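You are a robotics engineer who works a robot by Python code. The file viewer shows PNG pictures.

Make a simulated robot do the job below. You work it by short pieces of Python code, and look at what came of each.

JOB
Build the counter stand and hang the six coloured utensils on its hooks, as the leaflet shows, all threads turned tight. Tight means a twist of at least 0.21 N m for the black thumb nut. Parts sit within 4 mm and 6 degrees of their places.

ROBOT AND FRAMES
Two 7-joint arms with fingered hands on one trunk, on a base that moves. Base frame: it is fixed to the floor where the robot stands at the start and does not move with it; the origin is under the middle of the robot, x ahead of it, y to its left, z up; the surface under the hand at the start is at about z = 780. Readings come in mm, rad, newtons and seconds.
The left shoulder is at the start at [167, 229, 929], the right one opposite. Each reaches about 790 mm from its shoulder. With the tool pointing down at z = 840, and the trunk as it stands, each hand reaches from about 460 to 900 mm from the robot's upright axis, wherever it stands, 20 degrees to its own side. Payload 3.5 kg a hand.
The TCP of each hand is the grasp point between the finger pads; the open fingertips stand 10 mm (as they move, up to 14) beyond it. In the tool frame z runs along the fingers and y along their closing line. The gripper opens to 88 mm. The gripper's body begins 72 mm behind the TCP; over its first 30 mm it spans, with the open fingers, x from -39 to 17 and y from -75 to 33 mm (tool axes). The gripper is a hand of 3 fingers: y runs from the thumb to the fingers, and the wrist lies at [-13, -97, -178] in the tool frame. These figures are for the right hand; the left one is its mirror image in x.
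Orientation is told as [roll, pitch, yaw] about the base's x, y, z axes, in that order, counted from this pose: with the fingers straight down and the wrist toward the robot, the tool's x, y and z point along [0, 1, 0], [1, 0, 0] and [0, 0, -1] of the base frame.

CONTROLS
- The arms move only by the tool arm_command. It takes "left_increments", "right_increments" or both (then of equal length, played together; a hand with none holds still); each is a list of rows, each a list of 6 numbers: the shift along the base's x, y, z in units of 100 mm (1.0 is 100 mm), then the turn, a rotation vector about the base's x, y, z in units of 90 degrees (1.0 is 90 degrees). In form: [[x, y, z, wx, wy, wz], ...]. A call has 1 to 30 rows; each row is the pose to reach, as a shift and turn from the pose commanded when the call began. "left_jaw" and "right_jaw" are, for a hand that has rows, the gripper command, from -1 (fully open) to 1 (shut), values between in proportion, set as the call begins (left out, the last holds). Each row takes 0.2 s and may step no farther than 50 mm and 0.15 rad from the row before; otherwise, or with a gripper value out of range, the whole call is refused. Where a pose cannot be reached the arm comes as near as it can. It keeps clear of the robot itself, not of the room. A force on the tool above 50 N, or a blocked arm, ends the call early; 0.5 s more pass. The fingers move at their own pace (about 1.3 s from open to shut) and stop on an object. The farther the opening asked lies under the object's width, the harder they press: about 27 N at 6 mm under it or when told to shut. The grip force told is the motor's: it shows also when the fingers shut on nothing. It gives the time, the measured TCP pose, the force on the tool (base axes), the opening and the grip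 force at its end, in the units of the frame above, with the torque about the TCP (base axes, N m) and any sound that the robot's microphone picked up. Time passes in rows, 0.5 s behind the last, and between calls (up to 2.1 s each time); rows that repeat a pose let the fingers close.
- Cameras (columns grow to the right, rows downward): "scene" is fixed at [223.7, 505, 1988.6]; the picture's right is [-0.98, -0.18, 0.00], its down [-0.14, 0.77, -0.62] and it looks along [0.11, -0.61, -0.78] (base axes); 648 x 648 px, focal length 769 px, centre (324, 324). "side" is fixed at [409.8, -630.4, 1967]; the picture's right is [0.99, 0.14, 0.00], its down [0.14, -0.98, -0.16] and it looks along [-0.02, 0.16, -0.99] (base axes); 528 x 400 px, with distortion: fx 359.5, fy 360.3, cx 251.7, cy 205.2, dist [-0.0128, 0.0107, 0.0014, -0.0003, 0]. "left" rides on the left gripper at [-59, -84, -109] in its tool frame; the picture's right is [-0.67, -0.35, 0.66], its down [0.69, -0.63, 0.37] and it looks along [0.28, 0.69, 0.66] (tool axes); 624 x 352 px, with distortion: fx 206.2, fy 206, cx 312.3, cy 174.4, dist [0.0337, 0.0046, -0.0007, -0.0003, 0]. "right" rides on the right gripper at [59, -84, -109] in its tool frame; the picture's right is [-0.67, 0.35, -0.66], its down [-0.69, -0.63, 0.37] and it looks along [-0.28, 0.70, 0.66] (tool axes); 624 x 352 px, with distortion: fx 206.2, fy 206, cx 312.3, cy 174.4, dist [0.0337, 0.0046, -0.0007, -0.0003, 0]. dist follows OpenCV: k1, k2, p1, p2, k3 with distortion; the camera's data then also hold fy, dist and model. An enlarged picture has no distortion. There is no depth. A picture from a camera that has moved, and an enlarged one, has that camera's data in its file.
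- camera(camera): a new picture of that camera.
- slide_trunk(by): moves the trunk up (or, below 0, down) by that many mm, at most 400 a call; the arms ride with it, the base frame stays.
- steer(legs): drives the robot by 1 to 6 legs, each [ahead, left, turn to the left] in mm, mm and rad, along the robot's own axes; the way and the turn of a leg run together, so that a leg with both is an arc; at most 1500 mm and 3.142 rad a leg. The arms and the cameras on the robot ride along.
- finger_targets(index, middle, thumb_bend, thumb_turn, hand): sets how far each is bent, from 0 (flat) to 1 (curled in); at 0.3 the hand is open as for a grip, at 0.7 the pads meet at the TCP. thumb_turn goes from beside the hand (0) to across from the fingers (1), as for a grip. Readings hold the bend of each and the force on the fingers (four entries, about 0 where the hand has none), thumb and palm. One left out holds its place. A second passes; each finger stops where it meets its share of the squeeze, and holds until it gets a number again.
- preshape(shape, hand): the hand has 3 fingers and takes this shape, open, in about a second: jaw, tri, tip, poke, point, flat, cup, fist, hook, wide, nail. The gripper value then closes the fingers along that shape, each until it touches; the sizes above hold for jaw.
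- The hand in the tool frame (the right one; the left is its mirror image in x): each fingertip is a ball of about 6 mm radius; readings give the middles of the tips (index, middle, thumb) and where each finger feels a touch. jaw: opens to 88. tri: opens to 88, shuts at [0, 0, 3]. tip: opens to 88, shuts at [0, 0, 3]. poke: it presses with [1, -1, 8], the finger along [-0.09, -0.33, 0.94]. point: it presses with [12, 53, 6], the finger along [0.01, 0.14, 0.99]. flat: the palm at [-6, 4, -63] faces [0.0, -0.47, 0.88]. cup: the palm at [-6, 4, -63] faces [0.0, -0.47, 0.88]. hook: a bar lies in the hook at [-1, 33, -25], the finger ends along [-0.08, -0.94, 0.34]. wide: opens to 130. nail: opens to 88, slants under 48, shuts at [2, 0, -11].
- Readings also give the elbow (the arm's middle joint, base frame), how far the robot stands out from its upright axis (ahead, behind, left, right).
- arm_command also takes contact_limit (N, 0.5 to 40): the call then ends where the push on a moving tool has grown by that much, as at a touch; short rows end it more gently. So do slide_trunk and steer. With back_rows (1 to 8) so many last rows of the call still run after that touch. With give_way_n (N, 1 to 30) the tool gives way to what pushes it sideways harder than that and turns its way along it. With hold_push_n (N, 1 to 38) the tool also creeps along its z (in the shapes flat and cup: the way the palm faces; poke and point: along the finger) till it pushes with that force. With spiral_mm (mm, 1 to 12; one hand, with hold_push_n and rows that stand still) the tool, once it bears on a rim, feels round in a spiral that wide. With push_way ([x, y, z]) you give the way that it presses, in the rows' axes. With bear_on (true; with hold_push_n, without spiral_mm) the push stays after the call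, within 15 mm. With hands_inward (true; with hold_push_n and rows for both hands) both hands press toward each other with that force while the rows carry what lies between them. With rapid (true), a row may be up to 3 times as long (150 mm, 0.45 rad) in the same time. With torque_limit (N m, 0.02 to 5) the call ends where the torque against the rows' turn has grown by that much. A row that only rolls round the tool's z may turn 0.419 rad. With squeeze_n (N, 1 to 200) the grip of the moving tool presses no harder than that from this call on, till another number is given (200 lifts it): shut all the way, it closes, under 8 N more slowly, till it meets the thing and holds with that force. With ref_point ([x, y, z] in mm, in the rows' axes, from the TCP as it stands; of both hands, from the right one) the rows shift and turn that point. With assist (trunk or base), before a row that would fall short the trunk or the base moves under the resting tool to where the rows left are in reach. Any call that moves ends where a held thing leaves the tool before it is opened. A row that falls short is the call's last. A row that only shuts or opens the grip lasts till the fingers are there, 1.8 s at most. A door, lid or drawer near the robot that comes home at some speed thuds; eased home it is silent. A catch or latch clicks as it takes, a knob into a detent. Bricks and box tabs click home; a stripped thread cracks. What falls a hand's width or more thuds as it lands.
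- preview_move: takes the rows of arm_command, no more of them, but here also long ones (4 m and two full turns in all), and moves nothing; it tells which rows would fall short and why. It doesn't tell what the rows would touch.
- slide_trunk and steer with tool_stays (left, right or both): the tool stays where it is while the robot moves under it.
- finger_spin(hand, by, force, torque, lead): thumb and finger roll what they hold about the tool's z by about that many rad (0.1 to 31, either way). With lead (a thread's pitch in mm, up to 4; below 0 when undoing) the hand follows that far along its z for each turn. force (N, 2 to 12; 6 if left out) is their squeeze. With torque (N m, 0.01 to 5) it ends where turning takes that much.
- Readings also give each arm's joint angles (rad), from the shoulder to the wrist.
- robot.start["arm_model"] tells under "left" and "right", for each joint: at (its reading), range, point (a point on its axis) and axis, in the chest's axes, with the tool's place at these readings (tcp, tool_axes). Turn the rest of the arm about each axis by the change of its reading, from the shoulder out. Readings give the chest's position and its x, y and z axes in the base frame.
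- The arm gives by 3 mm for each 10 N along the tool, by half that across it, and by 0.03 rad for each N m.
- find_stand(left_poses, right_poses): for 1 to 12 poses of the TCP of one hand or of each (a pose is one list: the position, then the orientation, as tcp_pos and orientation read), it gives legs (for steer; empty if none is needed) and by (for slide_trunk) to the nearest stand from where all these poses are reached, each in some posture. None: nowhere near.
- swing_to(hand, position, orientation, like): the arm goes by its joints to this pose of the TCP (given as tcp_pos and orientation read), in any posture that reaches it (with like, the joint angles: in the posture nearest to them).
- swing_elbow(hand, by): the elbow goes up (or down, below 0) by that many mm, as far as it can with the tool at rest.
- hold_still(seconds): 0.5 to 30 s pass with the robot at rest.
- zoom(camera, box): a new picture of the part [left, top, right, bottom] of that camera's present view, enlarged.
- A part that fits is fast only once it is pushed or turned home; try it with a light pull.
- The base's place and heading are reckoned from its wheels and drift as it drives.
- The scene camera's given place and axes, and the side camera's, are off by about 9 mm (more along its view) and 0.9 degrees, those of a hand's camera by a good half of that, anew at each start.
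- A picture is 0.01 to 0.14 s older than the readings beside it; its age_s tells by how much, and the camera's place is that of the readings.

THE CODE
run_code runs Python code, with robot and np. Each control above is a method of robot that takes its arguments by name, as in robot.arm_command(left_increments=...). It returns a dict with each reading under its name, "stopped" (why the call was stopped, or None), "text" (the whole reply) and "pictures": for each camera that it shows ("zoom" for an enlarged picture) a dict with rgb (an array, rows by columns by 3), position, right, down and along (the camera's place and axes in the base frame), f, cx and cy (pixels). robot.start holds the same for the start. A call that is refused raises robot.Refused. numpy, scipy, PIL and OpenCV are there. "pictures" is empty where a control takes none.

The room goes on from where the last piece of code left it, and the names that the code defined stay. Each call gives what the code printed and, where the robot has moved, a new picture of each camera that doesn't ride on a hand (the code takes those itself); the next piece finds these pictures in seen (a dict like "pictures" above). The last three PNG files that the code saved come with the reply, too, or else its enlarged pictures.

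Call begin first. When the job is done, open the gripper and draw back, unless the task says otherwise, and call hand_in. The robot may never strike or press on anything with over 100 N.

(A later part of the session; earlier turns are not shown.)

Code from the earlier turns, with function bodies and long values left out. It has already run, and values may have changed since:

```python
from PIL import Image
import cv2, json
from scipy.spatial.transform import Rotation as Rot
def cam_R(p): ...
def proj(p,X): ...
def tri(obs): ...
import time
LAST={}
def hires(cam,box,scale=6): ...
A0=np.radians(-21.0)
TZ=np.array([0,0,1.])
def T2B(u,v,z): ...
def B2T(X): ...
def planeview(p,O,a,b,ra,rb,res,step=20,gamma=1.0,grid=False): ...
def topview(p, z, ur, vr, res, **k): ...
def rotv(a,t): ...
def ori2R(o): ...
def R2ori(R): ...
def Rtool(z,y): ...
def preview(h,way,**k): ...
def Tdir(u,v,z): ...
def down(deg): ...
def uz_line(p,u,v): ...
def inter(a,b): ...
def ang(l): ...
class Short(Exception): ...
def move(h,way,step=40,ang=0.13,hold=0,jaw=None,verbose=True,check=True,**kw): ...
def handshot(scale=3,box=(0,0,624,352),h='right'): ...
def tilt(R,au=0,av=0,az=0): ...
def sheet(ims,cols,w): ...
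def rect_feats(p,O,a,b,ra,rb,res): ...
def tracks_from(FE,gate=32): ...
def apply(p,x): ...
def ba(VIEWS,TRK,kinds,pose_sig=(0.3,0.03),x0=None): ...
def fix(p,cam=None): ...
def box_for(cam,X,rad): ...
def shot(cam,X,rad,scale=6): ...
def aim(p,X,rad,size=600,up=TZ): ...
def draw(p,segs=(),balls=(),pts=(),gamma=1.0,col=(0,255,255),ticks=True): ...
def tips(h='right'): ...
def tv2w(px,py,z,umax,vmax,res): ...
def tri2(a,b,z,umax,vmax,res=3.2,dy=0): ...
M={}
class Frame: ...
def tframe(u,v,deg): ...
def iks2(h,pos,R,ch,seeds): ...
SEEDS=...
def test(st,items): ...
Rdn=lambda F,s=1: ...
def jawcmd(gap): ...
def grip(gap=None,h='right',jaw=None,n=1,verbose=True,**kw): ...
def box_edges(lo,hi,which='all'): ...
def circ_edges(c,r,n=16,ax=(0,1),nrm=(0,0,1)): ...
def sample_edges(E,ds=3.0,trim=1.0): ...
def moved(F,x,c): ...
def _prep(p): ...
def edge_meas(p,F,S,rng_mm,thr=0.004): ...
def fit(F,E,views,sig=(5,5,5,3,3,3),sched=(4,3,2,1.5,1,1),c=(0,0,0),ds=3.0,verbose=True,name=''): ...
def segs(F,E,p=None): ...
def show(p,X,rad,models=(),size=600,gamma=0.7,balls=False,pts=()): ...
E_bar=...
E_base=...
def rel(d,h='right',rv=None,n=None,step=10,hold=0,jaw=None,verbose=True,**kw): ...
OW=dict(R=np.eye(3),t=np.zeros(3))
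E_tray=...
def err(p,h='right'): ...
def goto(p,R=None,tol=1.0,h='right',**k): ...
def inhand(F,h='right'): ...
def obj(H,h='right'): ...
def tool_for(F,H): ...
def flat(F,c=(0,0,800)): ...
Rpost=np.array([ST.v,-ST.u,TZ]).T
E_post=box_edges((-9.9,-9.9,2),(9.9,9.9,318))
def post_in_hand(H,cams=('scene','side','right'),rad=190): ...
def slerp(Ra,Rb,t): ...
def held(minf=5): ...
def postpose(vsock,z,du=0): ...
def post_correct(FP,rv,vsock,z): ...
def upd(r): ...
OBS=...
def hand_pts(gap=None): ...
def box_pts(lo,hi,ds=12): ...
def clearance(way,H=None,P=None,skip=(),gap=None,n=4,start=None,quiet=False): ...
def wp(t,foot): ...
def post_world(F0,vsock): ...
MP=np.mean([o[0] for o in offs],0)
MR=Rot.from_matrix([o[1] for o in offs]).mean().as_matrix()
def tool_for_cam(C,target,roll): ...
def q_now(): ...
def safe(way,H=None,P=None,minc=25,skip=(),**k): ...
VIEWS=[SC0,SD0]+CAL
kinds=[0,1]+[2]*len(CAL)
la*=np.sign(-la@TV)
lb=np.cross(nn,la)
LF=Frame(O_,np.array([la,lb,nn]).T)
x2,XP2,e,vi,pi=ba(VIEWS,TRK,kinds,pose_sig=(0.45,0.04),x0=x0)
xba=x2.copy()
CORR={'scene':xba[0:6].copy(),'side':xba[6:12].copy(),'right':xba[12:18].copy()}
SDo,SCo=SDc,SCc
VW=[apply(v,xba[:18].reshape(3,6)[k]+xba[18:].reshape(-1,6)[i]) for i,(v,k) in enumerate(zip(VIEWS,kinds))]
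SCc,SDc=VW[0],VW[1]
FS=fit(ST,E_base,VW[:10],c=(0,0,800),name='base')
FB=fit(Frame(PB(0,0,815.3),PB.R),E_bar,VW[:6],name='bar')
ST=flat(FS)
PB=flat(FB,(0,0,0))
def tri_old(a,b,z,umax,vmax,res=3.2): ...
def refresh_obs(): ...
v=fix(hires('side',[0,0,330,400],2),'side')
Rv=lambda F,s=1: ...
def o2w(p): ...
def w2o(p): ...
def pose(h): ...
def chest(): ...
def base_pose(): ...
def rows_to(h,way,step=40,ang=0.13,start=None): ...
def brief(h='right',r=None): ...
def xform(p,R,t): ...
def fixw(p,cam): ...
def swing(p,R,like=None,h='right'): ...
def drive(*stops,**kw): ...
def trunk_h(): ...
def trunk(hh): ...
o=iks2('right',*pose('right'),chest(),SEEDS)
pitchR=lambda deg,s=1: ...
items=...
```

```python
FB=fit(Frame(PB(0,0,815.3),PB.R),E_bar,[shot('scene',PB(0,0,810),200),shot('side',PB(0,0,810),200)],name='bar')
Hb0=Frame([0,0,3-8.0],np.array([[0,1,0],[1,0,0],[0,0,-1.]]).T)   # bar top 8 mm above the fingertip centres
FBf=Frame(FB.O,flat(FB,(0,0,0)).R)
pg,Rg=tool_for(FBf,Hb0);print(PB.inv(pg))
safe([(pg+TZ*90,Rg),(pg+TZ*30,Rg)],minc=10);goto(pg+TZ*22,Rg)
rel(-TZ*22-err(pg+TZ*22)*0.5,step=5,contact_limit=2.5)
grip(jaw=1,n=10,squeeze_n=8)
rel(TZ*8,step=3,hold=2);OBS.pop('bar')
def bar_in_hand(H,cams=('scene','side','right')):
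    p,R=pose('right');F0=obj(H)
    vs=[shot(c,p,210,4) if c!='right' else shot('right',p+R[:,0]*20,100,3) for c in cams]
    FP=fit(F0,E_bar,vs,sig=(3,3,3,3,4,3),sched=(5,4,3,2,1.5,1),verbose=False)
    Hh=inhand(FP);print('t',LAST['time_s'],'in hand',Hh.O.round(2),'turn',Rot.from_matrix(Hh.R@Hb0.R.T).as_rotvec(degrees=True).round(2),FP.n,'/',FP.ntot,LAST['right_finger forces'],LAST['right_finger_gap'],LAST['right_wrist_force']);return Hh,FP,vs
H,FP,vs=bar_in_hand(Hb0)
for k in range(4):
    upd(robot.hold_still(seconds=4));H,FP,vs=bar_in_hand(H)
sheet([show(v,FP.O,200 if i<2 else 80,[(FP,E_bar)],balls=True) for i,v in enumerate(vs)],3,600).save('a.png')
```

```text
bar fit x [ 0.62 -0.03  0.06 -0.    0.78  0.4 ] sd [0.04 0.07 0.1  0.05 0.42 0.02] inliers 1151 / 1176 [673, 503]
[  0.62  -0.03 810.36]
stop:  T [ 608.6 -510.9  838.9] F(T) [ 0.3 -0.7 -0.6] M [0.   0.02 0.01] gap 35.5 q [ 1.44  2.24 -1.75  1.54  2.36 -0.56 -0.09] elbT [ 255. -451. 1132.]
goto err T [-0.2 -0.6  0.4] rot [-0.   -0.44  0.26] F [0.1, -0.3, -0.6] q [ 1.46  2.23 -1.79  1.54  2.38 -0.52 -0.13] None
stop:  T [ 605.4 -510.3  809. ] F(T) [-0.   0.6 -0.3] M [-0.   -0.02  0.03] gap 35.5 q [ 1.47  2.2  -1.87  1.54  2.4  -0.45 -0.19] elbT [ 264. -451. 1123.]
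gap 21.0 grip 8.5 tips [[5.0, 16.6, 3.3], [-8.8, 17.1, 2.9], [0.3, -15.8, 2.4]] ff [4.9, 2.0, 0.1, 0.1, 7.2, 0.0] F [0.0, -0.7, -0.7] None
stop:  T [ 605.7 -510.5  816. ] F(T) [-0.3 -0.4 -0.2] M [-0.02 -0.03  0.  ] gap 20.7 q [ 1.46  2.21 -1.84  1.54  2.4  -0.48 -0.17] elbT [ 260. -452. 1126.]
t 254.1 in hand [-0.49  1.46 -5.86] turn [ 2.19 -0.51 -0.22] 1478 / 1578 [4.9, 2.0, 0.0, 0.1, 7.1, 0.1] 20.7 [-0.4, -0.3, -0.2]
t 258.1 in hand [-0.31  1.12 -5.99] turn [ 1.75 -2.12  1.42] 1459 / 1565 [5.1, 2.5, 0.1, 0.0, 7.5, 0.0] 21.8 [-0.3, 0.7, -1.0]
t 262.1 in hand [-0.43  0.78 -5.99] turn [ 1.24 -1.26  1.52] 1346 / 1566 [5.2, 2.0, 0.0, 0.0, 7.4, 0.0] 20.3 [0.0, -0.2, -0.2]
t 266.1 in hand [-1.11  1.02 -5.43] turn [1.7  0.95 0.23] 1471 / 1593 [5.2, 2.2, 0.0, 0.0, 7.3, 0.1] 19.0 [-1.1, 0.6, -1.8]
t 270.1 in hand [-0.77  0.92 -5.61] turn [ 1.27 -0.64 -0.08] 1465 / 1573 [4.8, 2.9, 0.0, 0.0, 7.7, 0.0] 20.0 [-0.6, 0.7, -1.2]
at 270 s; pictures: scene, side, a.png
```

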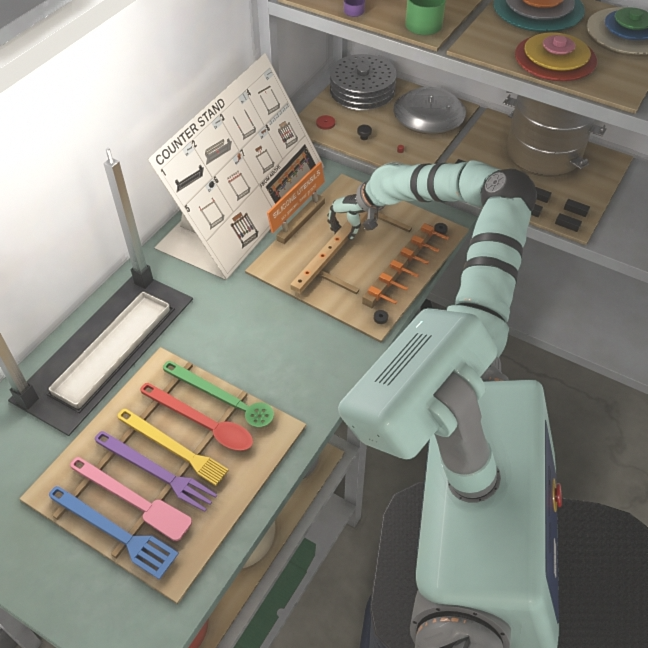

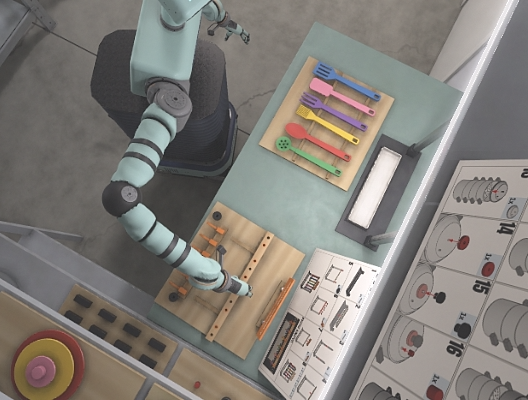

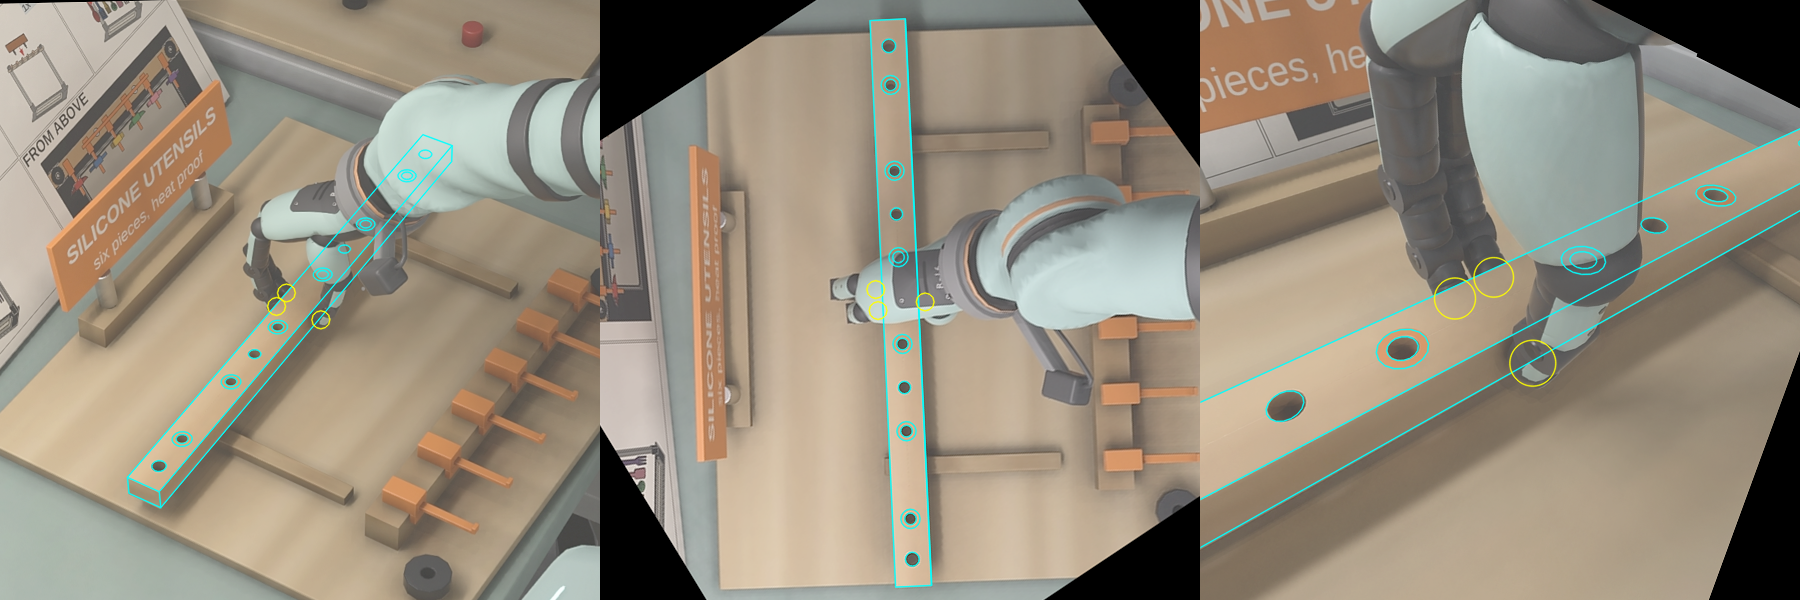

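```python
def toolcam(q):
    """the right camera's picture with its place in the tool frame (free of reading noise)"""
    p=dict(q);p.update(position=MP.copy(),right=MR[:,0],down=MR[:,1],along=MR[:,2]);p=apply(p,CORR['right']);p.pop('fl',None);return p
def quick_bar(H):
    z=robot.zoom(camera='right',box=[60,0,372,300])['pictures']['zoom']
    Hh=fit(H,E_bar,[toolcam(z)],sig=(2,2,2,3,3,3),sched=(5,3,2,1.5,1),verbose=False);return Hh
def watch(H,n=8,dt=1.0):
    out=[]
    for k in range(n):
        upd(robot.hold_still(seconds=dt));H=quick_bar(H)
        out.append(np.r_[H.O,Rot.from_matrix(H.R@Hb0.R.T).as_rotvec(degrees=True),LAST['right_finger forces'][0],LAST['right_finger forces'][1],LAST['right_grip_force']])
    out=np.array(out);print(out);print('sd',out.std(0));return H
H=watch(H,8,0.6)
rel(-TZ*9,step=2,contact_limit=2);grip(34,n=3)
grip(20,n=8,squeeze_n=200)
rel(TZ*8,step=3,hold=2)
H=watch(Hb0,8,1.0)
```

```text
[[-0.69 -0.15 -4.98  1.17 -0.57  1.15  5.    2.4   8.3 ]
 [-0.69 -0.17 -5.02  1.11 -0.57  1.13  5.2   2.5   8.2 ]
 [-0.7  -0.17 -4.99  1.09 -0.57  1.15  5.2   2.4   8.1 ]
 [-0.69 -0.15 -4.97  1.11 -0.56  1.15  5.1   2.4   7.9 ]
 [-0.69 -0.13 -4.95  1.1  -0.6   1.18  5.1   2.3   8.  ]
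 [-1.14 -0.1  -5.    1.19 -0.36  0.53  5.1   2.5   8.3 ]
 [-1.13 -0.06 -4.95  1.22 -0.47  0.57  5.1   2.5   8.  ]
 [-1.1  -0.09 -5.    1.2  -0.45  0.56  5.1   2.5   7.8 ]]
sd [0.21 0.04 0.02 0.05 0.08 0.29 0.06 0.07 0.17]
stop: stopped in row 5 (right hand): the force on the tool changed by as muc T [ 607.  -511.   808.9] F(T) [-0.5 -0.3  1.2] M [ 0.   -0.01  0.  ] gap 19.7 q [ 1.47  2.2  -1.87  1.54  2.41 -0.45 -0.2 ] elbT [ 261. -455. 1122.]
gap 31.9 grip 0.1 tips [[4.9, 23.1, 4.1], [-10.1, 22.8, 2.9], [-0.2, -23.0, 3.5]] ff [0.0, 0.0, 0.0, 0.1, 0.1, 0.0] F [0.5, -0.4, 0.2] None
gap 22.0 grip 8.8 tips [[4.5, 16.1, 3.3], [-10.0, 16.1, 2.2], [-0.3, -14.5, 2.0]] ff [5.6, 2.3, 0.0, 0.0, 8.1, 0.0] F [-0.7, -0.5, 0.0] None
stop:  T [ 606.  -509.4  816.7] F(T) [-0.1 -1.1  0. ] M [ 0.01  0.01 -0.04] gap 21.1 q [ 1.46  2.21 -1.84  1.54  2.4  -0.48 -0.17] elbT [ 257. -450. 1124.]
[[-1.5  -0.57 -4.4   2.07  3.39 -1.76  2.    0.4   4.  ]
 [-1.35 -0.28 -4.22  2.93  2.81 -0.43  3.    0.7   3.  ]
 [-1.42 -0.46 -4.51  2.08  3.48 -1.37  3.9   1.3   7.3 ]
 [-1.32 -0.28 -4.08  2.5   3.26 -1.55  2.    0.4   6.7 ]
 [-1.82 -0.34 -3.6   2.09  3.05 -1.63  3.2   1.    2.7 ]
 [-1.55  0.14 -3.94  2.55  3.17 -3.2   4.9   1.9   3.8 ]
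 [-1.41 -0.26 -3.78  2.28  3.14 -1.08  2.7   0.7   6.8 ]
 [-1.29 -0.38 -3.51  3.01  2.48 -2.21  1.9   0.8   3.8 ]]
sd [0.16 0.19 0.34 0.35 0.3  0.76 0.98 0.47 1.74]
at 290 s; pictures: scene, side, 1393_zoom.png, 1395_zoom.png, 1397_zoom.png
```

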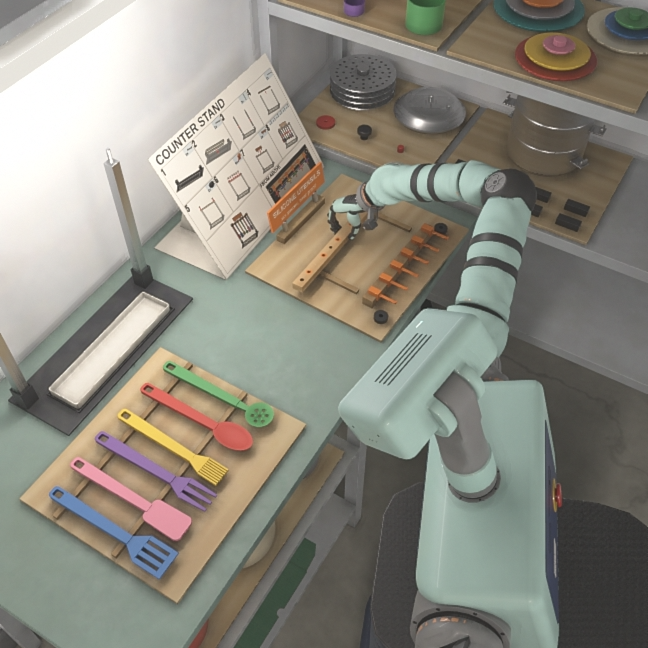

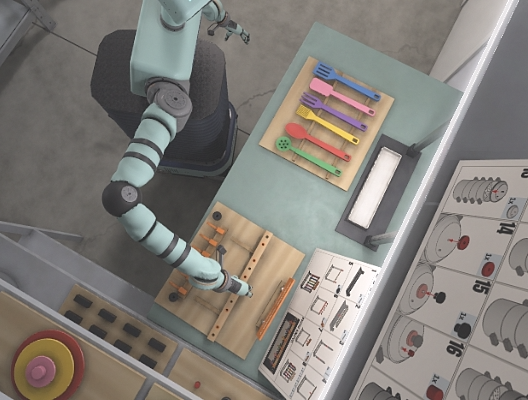

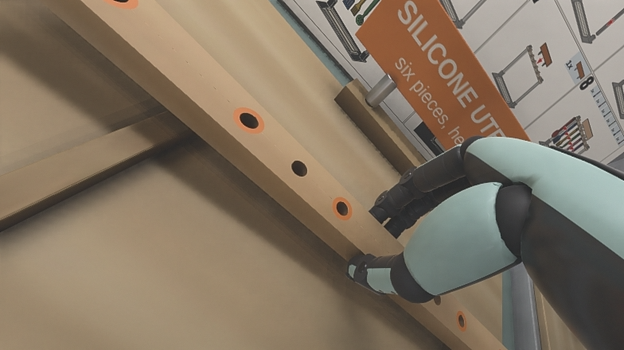

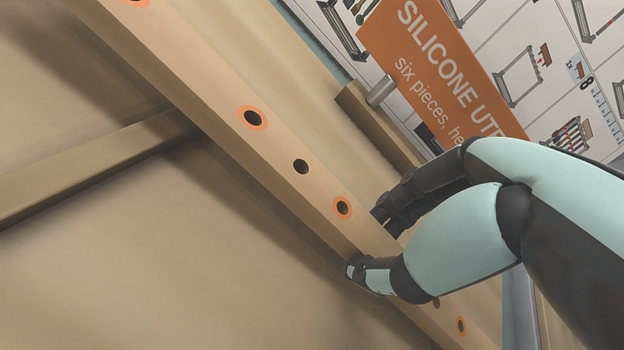

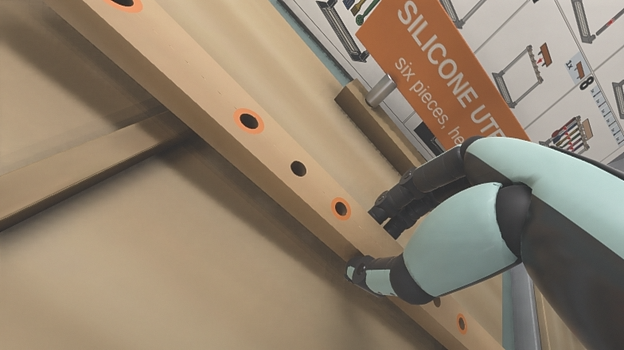

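```python
rel(-TZ*9,step=2,contact_limit=2.5);grip(35,n=3)
FB=fit(Frame(PB(0,0,815.3),PB.R),E_bar,[shot('scene',PB(0,0,810),200,4),shot('side',PB(0,0,810),200,4)],sched=(8,5,3,2,1.5,1),name='bar')
FBf=Frame(FB.O,flat(FB,(0,0,0)).R);pg,Rg=tool_for(FBf,Hb0)
goto(pg,Rg,tol=0.8)
grip(jaw=1,n=8,squeeze_n=9)
rel(TZ*8,step=3,hold=2)
H=watch(Hb0,5,1.0)
Image.new('RGB',(8,8)).save('a.png')
```

```text
stop: stopped in row 5 (right hand): the force on the tool changed by as muc T [ 605.  -510.2  810. ] F(T) [0.1 0.3 0.5] M [ 0.   -0.03  0.02] gap 21.1 q [ 1.47  2.2  -1.86  1.54  2.4  -0.45 -0.19] elbT [ 260. -453. 1124.]
gap 33.3 grip 0.1 tips [[5.1, 23.0, 2.7], [-9.6, 22.7, 3.1], [-0.2, -24.4, 3.6]] ff [0.1, 0.0, 0.1, 0.0, 0.0, 0.1] F [0.0, -0.2, 0.7] None
bar fit x [-0.82 -0.65  0.51 -0.06  0.76  2.18] sd [0.04 0.07 0.13 0.07 0.49 0.02] inliers 1059 / 1106 [595, 511]
goto err T [ 0.7  0.3 -0.3] rot [0.11 0.27 0.02] F [-0.9, 0.5, -0.5] q [ 1.49  2.2  -1.88  1.52  2.44 -0.48 -0.23] None
gap 21.4 grip 8.8 tips [[5.1, 14.0, 3.1], [-9.5, 15.6, 2.8], [-0.1, -18.1, 2.2]] ff [4.4, 2.6, 0.0, 0.0, 6.9, 0.1] F [-0.1, -0.1, -0.3] None
stop:  T [ 606.7 -510.9  816.9] F(T) [ 0.3 -0.7 -0.4] M [-0.01  0.01 -0.06] gap 21.7 q [ 1.49  2.21 -1.85  1.52  2.43 -0.51 -0.21] elbT [ 260. -454. 1124.]
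[[-0.97 -2.11 -4.13  1.21  0.84  0.5   4.6   2.4   9.5 ]
 [-0.95 -2.13 -4.17  1.29  0.87  0.45  4.6   2.4   8.9 ]
 [-1.   -2.19 -4.15  1.18  0.85  0.46  4.2   2.6   9.1 ]
 [-1.1  -2.58 -3.96  0.39 -0.1   0.43  4.1   2.8   8.9 ]
 [-1.09 -2.61 -4.    0.38  0.07  0.38  4.1   2.8   9.  ]]
sd [0.06 0.22 0.08 0.42 0.43 0.04 0.23 0.18 0.22]
at 303 s; pictures: scene, side, a.png
```

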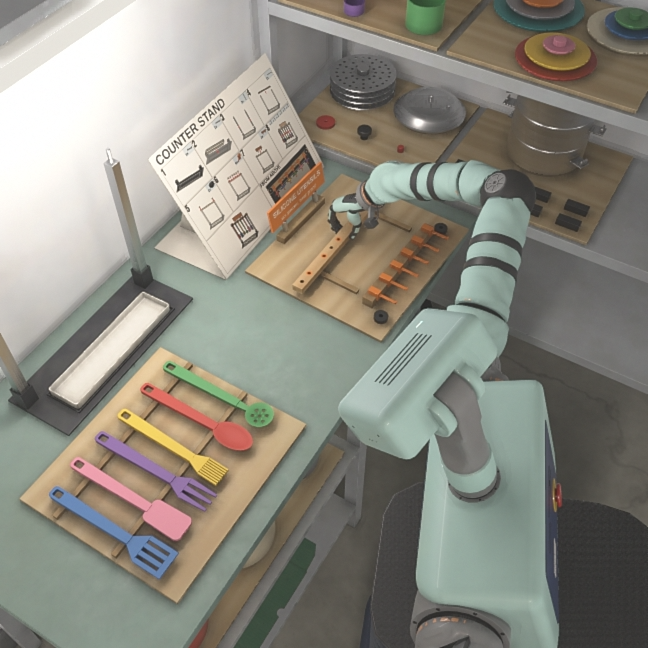

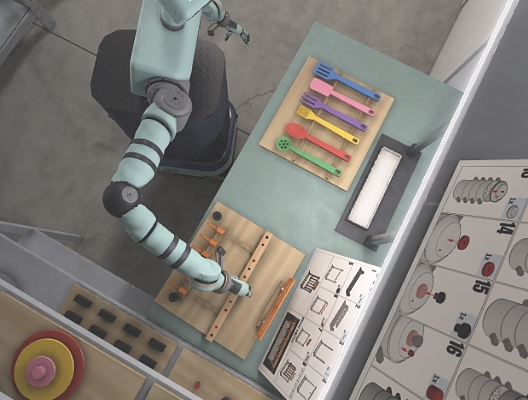

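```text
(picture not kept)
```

```python
P_bar=box_pts((-12,-190,-15),(12,190,0))
p,R=pose('right')
safe([(p+TZ*35,None),(T2B(560,-420,875),None),(T2B(520,-310,880),None)],H,P_bar,minc=4,step=25,hold=1);held(4)
trunk(170);held(4);brief()
drive((50,-150,70));held(4);brief()
H=quick_bar(H);print(H.O)
F0=obj(H)
vs=[shot('scene',F0.O,240,4),shot('side',F0.O,240,4)]
sheet([show(v,F0.O,220,[(F0,E_bar)],balls=True) for v in vs],2,700).save('a.png')
vh=fixw(handshot(2),'right');draw(vh,segs=segs(ST,E_base,vh)+segs(Frame(ST(0,171.5,791),Rpost),E_post,vh)+segs(Frame(ST(0,-171.5,791),Rpost),E_post,vh)).save('b.png')
```

```text
stop:  T [ 520.9 -310.8  879.8] F(T) [-0.7  0.2 -1. ] M [-0.05  0.01  0.02] gap 19.3 q [ 1.02  2.56 -1.18  2.38  1.52 -0.51  1.13] elbT [ 195. -405. 1214.]
   ff [3.6, 3.7, 0.1, 0.0, 7.2, 0.0] [[4.8, 13.5, 3.5], [-10.0, 13.7, 3.0], [-0.1, -18.5, 3.0]] 19.3 OK
trunk 170.0 None
   ff [3.7, 3.4, 0.0, 0.0, 7.2, 0.0] [[4.8, 13.5, 3.5], [-10.0, 13.7, 3.0], [-0.1, -18.5, 3.0]] 19.3 OK
stop:  T [ 520.5 -310.7  965. ] F(T) [-0.8  0.1 -0.5] M [-0.   -0.02 -0.02] gap 19.3 q [ 0.51  2.44 -0.85  2.27  1.39 -0.44  1.33] elbT [ 217. -399. 1324.]
drive None [  47.2 -148.9   72.6] [418.0, 246.0, 461.0, 529.0]
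   ff [3.6, 3.4, 0.1, 0.0, 7.0, 0.0] [[4.8, 13.5, 3.5], [-10.0, 13.7, 3.0], [-0.1, -18.5, 3.0]] 19.0 OK
stop:  T [614.8  63.  966.7] F(T) [-0.2 -0.8 -1.2] M [ 0.   -0.03 -0.01] gap 19.0 q [ 0.52  2.44 -0.86  2.28  1.36 -0.44  1.35] elbT [ 496. -233. 1325.]
[-1.09 -1.97 -3.49]
at 312 s; pictures: scene, side, a.png, b.png
```

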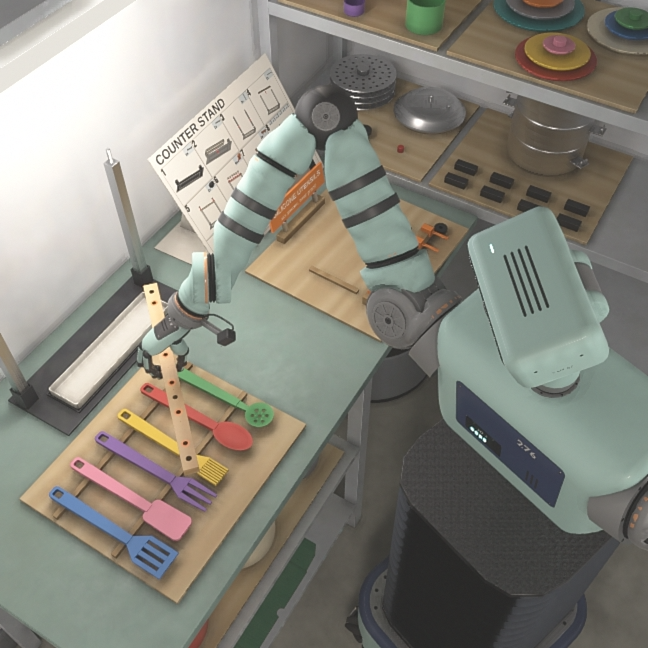

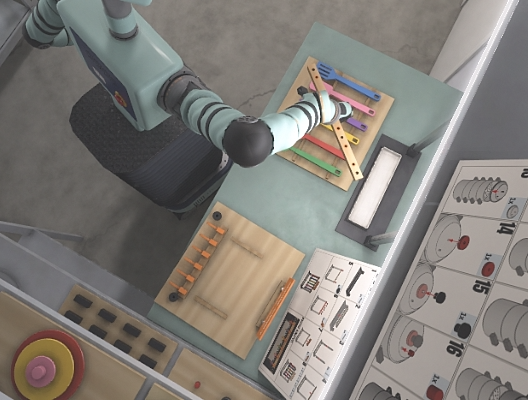

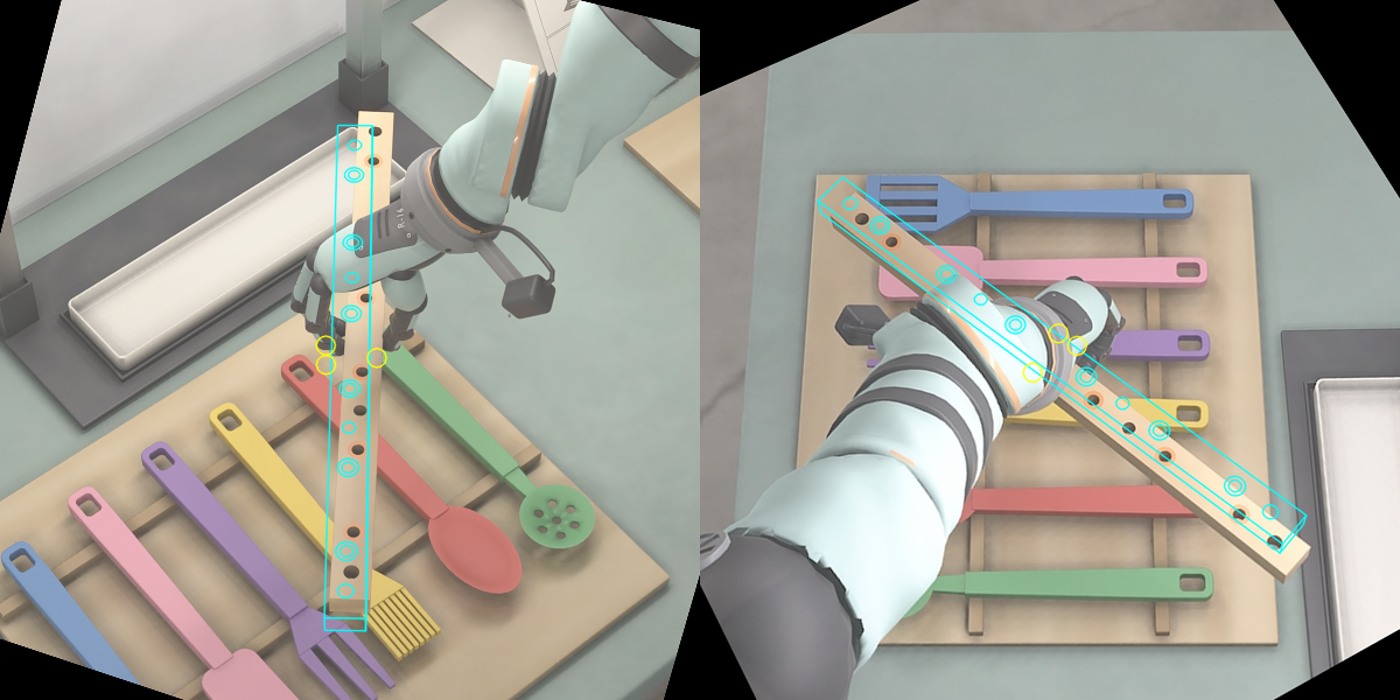

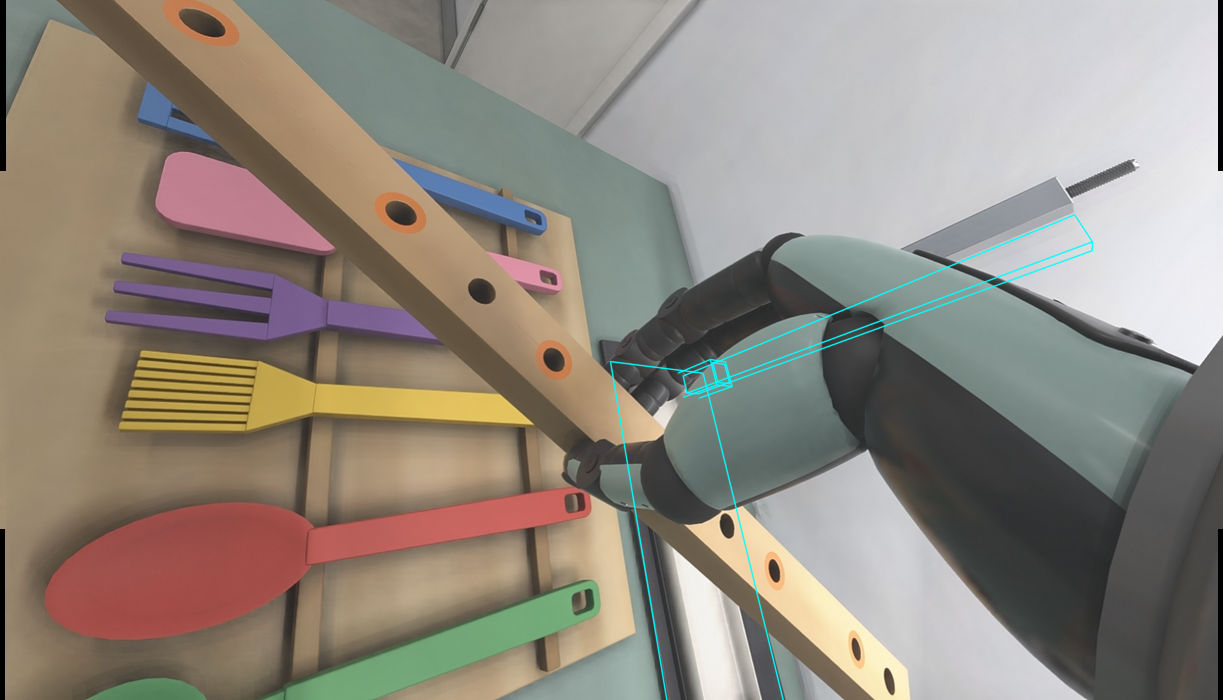

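```python
def to_world(F,E): return [(F(*a),F(*b),F.R@n1,F.R@n2) for a,b,n1,n2 in E]
def poly(P,n=TZ,close=True):
    P=[np.array(p,float) for p in P];return [(P[i],P[(i+1)%len(P)],np.array(n,float),np.array(n,float)) for i in range(len(P)-(0 if close else 1))]
UT={}
for n in('blue','pink','purple','yellow','red','green'):
    a,b=M['U'+n],M['U'+n+'_n'];d=(a-b)*[1,1,0];d/=np.linalg.norm(d)
    UT[n]=Frame([a[0],a[1],809.3],np.array([d,np.cross(TZ,d),TZ]).T)   # origin: middle of the hole, on the top face
def handle_edges():
    E=[];I=np.eye(3)
    for s in(1,-1):
        E+=[(np.array([7,s*10.9,0.]),np.array([-155,s*7.9,0.]),I[2],s*I[1]),(np.array([7,s*10.9,-10.]),np.array([-155,s*7.9,-10.]),-I[2],s*I[1]),(np.array([6,s*6.2,0.]),np.array([-6,s*6.2,0.]),I[2],I[2])]
        E+=[(np.array([s*8.7,-3.5,0.]),np.array([s*8.7,3.5,0.]),I[2],I[2])]
    E+=[(np.array([14,-5,0.]),np.array([14,5,0.]),I[2],I[0])]
    return E
E_ut=handle_edges()
for n in UT: UT[n]=fit(UT[n],E_ut,[SCc,SDc,VW[8],VW[9]],c=(-50,0,0),sig=(1,1,1,.3,.3,1),sched=(2,1.5,1,1),ds=2,name=n)
WM={}
WM['uboard']=poly([T2B(771.3,304.6,789.2),T2B(769.8,-73.7,789.2),T2B(431.5,-72.5,789.2),T2B(433,305.8,789.2)])
WM['urails']=sum([poly([T2B(u+0.75,300.2,799.3),T2B(u-0.75,-68.3,799.3),T2B(u-10.4,-68.3,799.3),T2B(u-8.9,300.2,799.3)]) for u in(695.9,568.3)],[])
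for n in UT: WM[n]=to_world(UT[n],E_ut)
FPb=fit(PB,poly([(128.8,189,791),(128.8,-189,791),(-203,-189,791),(-203,189,791)]),[SCc,SDc],c=(0,0,791),name='pboard')
WM['pboard']=to_world(FPb,poly([(128.8,189,791),(128.8,-189,791),(-203,-189,791),(-203,189,791)]))
E_rail=box_edges((-152,-129,791),(-128,129,812.7),'nobottom');FRail=fit(PB,E_rail,VW[:6],c=(-140,0,800),sig=(2,2,1,.2,.2,.5),name='rail');WM['rail']=to_world(FRail,E_rail)
E_hold=box_edges((103.3,-79.6,791),(124.7,79.6,809.7),'nobottom');FHold=fit(PB,E_hold,VW[:6],c=(114,0,800),sig=(2,2,1,.2,.2,.5),name='holder');WM['holder']=to_world(FHold,E_hold)
E_leaf=poly([(3,0,0),(420,0,0),(420,297,0),(3,297,0)],n=(0,0,1))
planeview(SCc,LF.O,la,lb,(-10,440),(320,-10),2.5,step=20,grid=True).save('b.png')
E_postup=box_edges((-9.9,-9.9,46),(9.9,9.9,318),'nobottom')
def stand_world():
    return to_world(ST,E_base)+to_world(Frame(ST(-62.2+1.3,0.4,808.4),ST.R),E_tray)+sum([to_world(Frame(ST(-0.4,v,791.2),Rpost),E_postup) for v in(-171.5,171.5)],[])
def hand_mask(p):
    """True where the hand may cover the picture"""
    def occl(p,X):
        c=(X-p['position'])@cam_R(p);x=c[:,0]/c[:,2]*206.2+312.3;y=c[:,1]/c[:,2]*206+174.4
        pts=np.array([[315,170],[385,112],[470,125],[640,190],[640,360],[480,360],[425,235],[335,268],[275,250],[280,215],[310,205]],np.float32)
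        return np.array([cv2.pointPolygonTest(pts,(float(a),float(b)),False)>=0 for a,b in zip(x,y)])
    p['occl']=occl;return p
def orient_maps(p,sig):
    g=(p['rgb'].astype(np.float32)/255)**0.6;g=cv2.GaussianBlur(g,(0,0),1.0)
    gx=cv2.Sobel(g,cv2.CV_32F,1,0)/8;gy=cv2.Sobel(g,cv2.CV_32F,0,1)/8
    a=(gx*gx).sum(2);b=(gy*gy).sum(2);c=(gx*gy).sum(2);mag=np.sqrt(a+b);th=0.5*np.arctan2(2*c,a-b)
    w=np.minimum(mag/0.02,1)*(mag>0.005)*cv2.erode((p['rgb'].sum(2)>0).astype(np.uint8),np.ones((7,7),np.uint8))
    out=[]
    for k in range(16):
        d=(th-k*np.pi/16+np.pi/2)%np.pi-np.pi/2
        out.append(cv2.GaussianBlur((w*np.exp(-0.5*(d/0.13)**2)).astype(np.float32),(0,0),sig))
    return np.array(out)
def coarse(p,E,R_mm=30,A_deg=3.0,step=3.0):
    P,D,N1,N2=sample_edges(E,6.0);V=p['position']-P;dist=np.linalg.norm(V,axis=1)
    vis=(((N1*V).sum(1)>0)|((N2*V).sum(1)>0))&((-V@p['along'])>0.3*dist)
    Hh,W=p['rgb'].shape[:2];uv=proj(p,P);vis&=(uv[:,0]>0)&(uv[:,0]<W)&(uv[:,1]>0)&(uv[:,1]<Hh)
    if p.get('occl'): vis&=~p['occl'](p,P)
    P,D,dist=P[vis],D[vis],dist[vis];t=proj(p,P+D)-proj(p,P);b=np.round(((np.arctan2(t[:,1],t[:,0])+np.pi/2)%np.pi)/(np.pi/16)).astype(int)%16
    om=orient_maps(p,max(1.5,0.5*step*p['f']/np.median(dist)));c=P.mean(0);best=[]
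    g=np.arange(-R_mm,R_mm+.1,step);G=np.array(np.meshgrid(g,g,[0])).reshape(3,-1).T
    for a in np.arange(-A_deg,A_deg+.01,0.5):
        Q=(P-c)@rotv(TZ,np.radians(a)).T+c;u=proj(p,(Q[None]+G[:,None]).reshape(-1,3)).round().astype(int).reshape(len(G),len(P),2)
        ok=(u[...,0]>=0)&(u[...,0]<W)&(u[...,1]>=0)&(u[...,1]<Hh)
        s=(om[b[None],u[...,1].clip(0,Hh-1),u[...,0].clip(0,W-1)]*ok).sum(1);i=s.argmax();best.append((s[i],a,G[i],np.median(s)))
    s,a,d,med=max(best,key=lambda x:x[0]);Rr=rotv(TZ,np.radians(a))
    return Frame(c+d-Rr@c,Rr),c,s/max(med,1e-6),len(P)
def world_edges(): return sum(WM.values(),[])+stand_world()
def apply_loc(F):
    """F: where the world is seen; make it coincide"""
    Rz=rotv(TZ,np.arctan2(F.R[1,0],F.R[0,0]));c=F.c;t=(F.O+F.R@c)-Rz@c;t[2]=0
    OW['R'],OW['t']=Rz.T@OW['R'],Rz.T@(OW['t']-t);return Rz.T,-Rz.T@t
def localize(R_mm=30,A_deg=3,pic='a.png',scale=2,E=None):
    v=hand_mask(fixw(handshot(scale),'right'));E=E or world_edges();p0=pose('right')[0]
    F0,c,ratio,n=coarse(v,E,R_mm,A_deg)
    F=fit(F0,E,[v],c=c,sig=(4,4,0.8,0.05,0.05,0.7),sched=(5,4,3,2,1.5),ds=4,verbose=False);F.c=c
    Rz,t=apply_loc(F)
    print('localize: peak %.1f, inliers %d/%d, dz %.1f, sd'%(ratio,F.n,F.ntot,F.x[2]),F.sd[[0,1,5]].round(2),'hand moved by',B2T(pose('right')[0]-p0).round(1),'turn %.2f'%np.degrees(np.arctan2(Rz[1,0],Rz[0,0])),'base',np.round(base_pose(),1))
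    if pic: draw(v,segs=segs(F,E,v),gamma=0.8).save(pic)
    return F
t0=time.time();F=localize();print(time.time()-t0)
F0=obj(H);FP=fit(F0,E_bar,vs,name='bar by the fixed cameras')
```

```text
blue fit x [-0.12  0.17  0.12  0.15  0.06  0.01] sd [0.2  0.06 0.11 0.26 0.11 0.06] inliers 594 / 626 [266, 266, 94]
pink fit x [-0.09  0.22  0.1   0.12 -0.    0.05] sd [0.18 0.05 0.11 0.26 0.11 0.06] inliers 669 / 739 [266, 266, 28, 179]
purple fit x [0.29 0.11 0.1  0.1  0.09 0.01] sd [0.19 0.04 0.1  0.26 0.11 0.05] inliers 807 / 874 [266, 266, 91, 251]
yellow fit x [-0.01  0.19  0.06  0.05  0.03 -0.11] sd [0.17 0.04 0.11 0.26 0.11 0.05] inliers 829 / 929 [266, 266, 131, 266]
red fit x [ 0.28 -0.04  0.19  0.    0.09 -0.02] sd [0.18 0.04 0.11 0.26 0.11 0.05] inliers 852 / 907 [266, 266, 190, 185]
green fit x [ 0.29 -0.    0.21 -0.11  0.02 -0.12] sd [0.18 0.04 0.11 0.25 0.11 0.04] inliers 980 / 1030 [266, 266, 232, 266]
pboard fit x [ 0.33  0.49 -0.09 -0.2   0.01  0.  ] sd [0.07 0.07 0.11 0.03 0.05 0.02] inliers 742 / 848 [430, 418]
rail fit x [ 0.3   0.67  0.53 -0.04 -0.    0.  ] sd [0.06 0.14 0.15 0.08 0.19 0.03] inliers 684 / 766 [209, 169, 104, 82, 193, 9]
holder fit x [ 0.46  0.23 -0.19 -0.05 -0.08 -0.05] sd [0.09 0.11 0.15 0.11 0.18 0.07] inliers 754 / 797 [138, 120, 131, 138, 132, 138]
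localize: peak 3.1, inliers 967/1188, dz 0.2, sd [0.08 0.05 0.03] hand moved by [  3.2 -17.4  -0. ] turn -1.59 base [  44.7 -150.5   71. ]
13.561574935913086
bar by the fixed cameras fit x [ 2.8   0.2  -0.94 -0.1   0.19 -0.2 ] sd [0.04 0.07 0.11 0.05 0.43 0.02] inliers 1052 / 1136 [523, 613]
at 312 s; pictures: b.png, a.png
```

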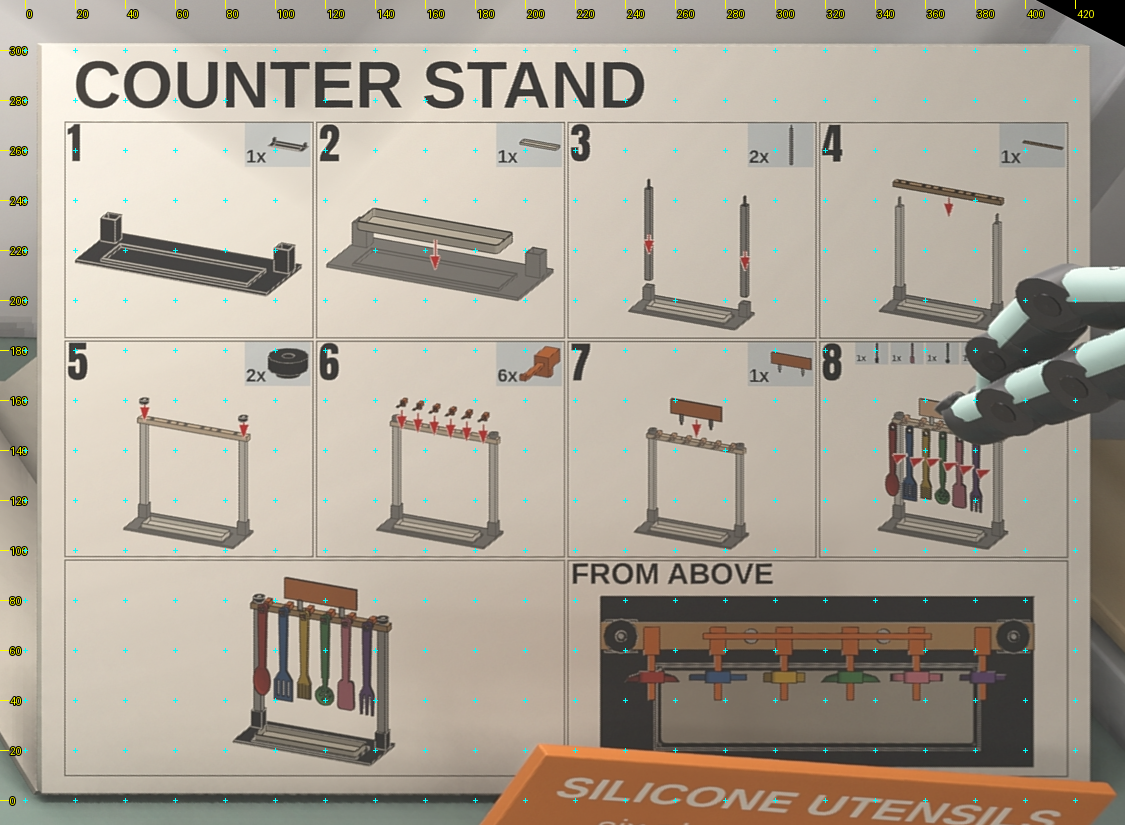

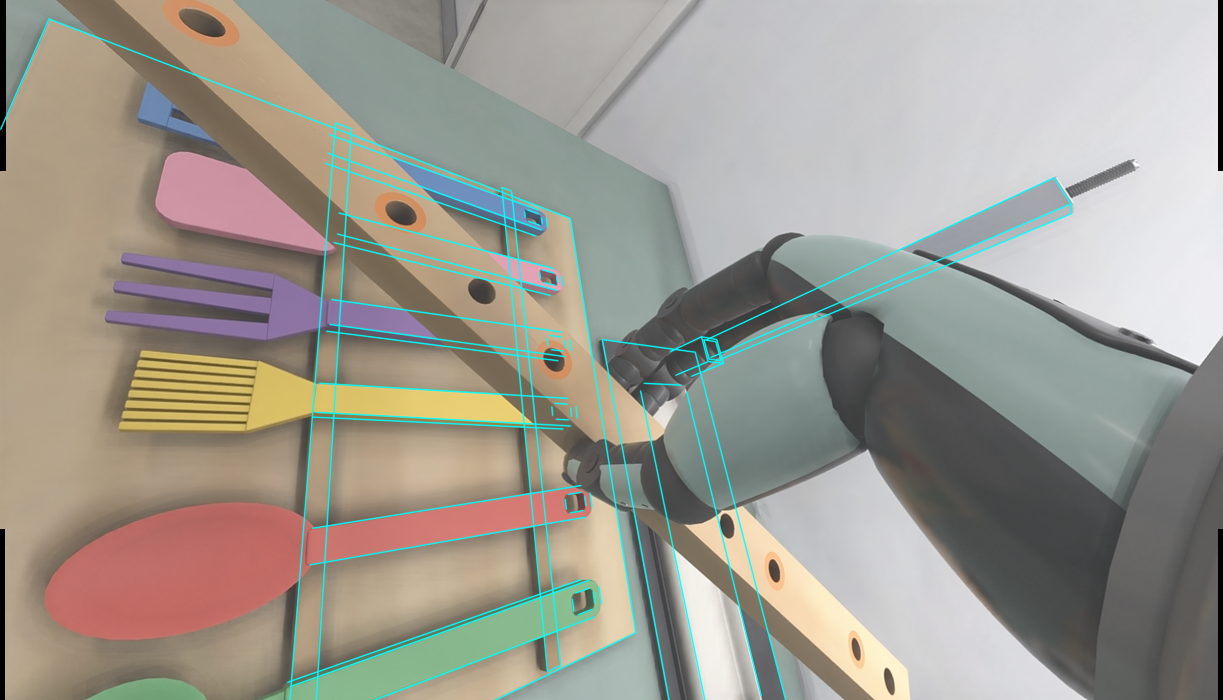

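```python
nz=(0,0,1)
WM['leaflet']=to_world(LF,poly([(6.5,3,0),(426,3,0),(426,303,0),(6.5,303,0)],nz)+poly([(16,10,0),(417,10,0),(417,271,0),(16,271,0)],nz)+sum([poly([(16,t,0),(417,t,0)],nz,False) for t in(96.7,184.4)],[])+sum([poly([(s,97,0),(s,271,0)],nz,False) for s in(116,216.3,316.5)],[]))
def bar_at(u,v,ztop,roll=0,yaw=0): return Frame(ST(u,v,ztop),rotv(TZ,np.radians(yaw))@rotv(ST.u,np.radians(roll))@ST.R)
safe([tool_for(bar_at(-230,40,1000),H)],H,P_bar,ang=0.09,step=25,hold=1);held(4)
drive((106,-150,None));held(4)
safe([tool_for(bar_at(-130,0,1165),H)],H,P_bar,step=25,hold=1);held(4)
F=localize(R_mm=15,A_deg=1.5)
print(preview('right',[tool_for(bar_at(0,0,1168),H),tool_for(bar_at(0,0,1120),H)]))
```

```text
stop:  T [678.1  20.  992.7] F(T) [-0.1 -0.3 -1.2] M [ 0.03 -0.01  0.  ] gap 19.0 q [ 0.52  2.35 -0.7   2.14  1.7  -1.17  2.11] elbT [ 509. -241. 1312.]
   ff [3.7, 3.3, 0.0, 0.0, 7.0, 0.0] [[4.8, 13.5, 3.5], [-10.0, 13.7, 3.0], [-0.1, -18.5, 3.0]] 19.0 OK
drive None [ 107.  -152.3   71. ] [404.0, 256.0, 460.0, 592.0]
   ff [3.6, 3.2, 0.0, 0.1, 7.1, 0.0] [[4.8, 13.5, 3.5], [-10.0, 13.7, 3.0], [-0.1, -18.5, 3.0]] 18.9 OK
stop:  T [ 776.7  -20.5 1160.1] F(T) [-0.3  1.1 -1.6] M [0.   0.02 0.01] gap 18.9 q [ 0.99  2.4  -0.73  1.81  2.15 -1.65  1.69] elbT [ 553. -295. 1301.]
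   ff [3.7, 3.2, 0.0, 0.0, 6.9, 0.0] [[4.8, 13.5, 3.5], [-10.0, 13.7, 3.0], [-0.1, -18.5, 3.0]] 18.9 OK
localize: peak 3.0, inliers 1131/1528, dz -1.0, sd [0.05 0.04 0.01] hand moved by [0.4 0.9 0. ] turn -0.14 base [ 106.8 -149.8   70.9]
every row is in reach
right fingertips at the last pose, as now bent (base frame): [[863.0, -317.0, 1112.0], [859.0, -331.0, 1112.0], [831.0, -312.0, 1112.0]]
at 317 s; pictures: scene, side, a.png
```

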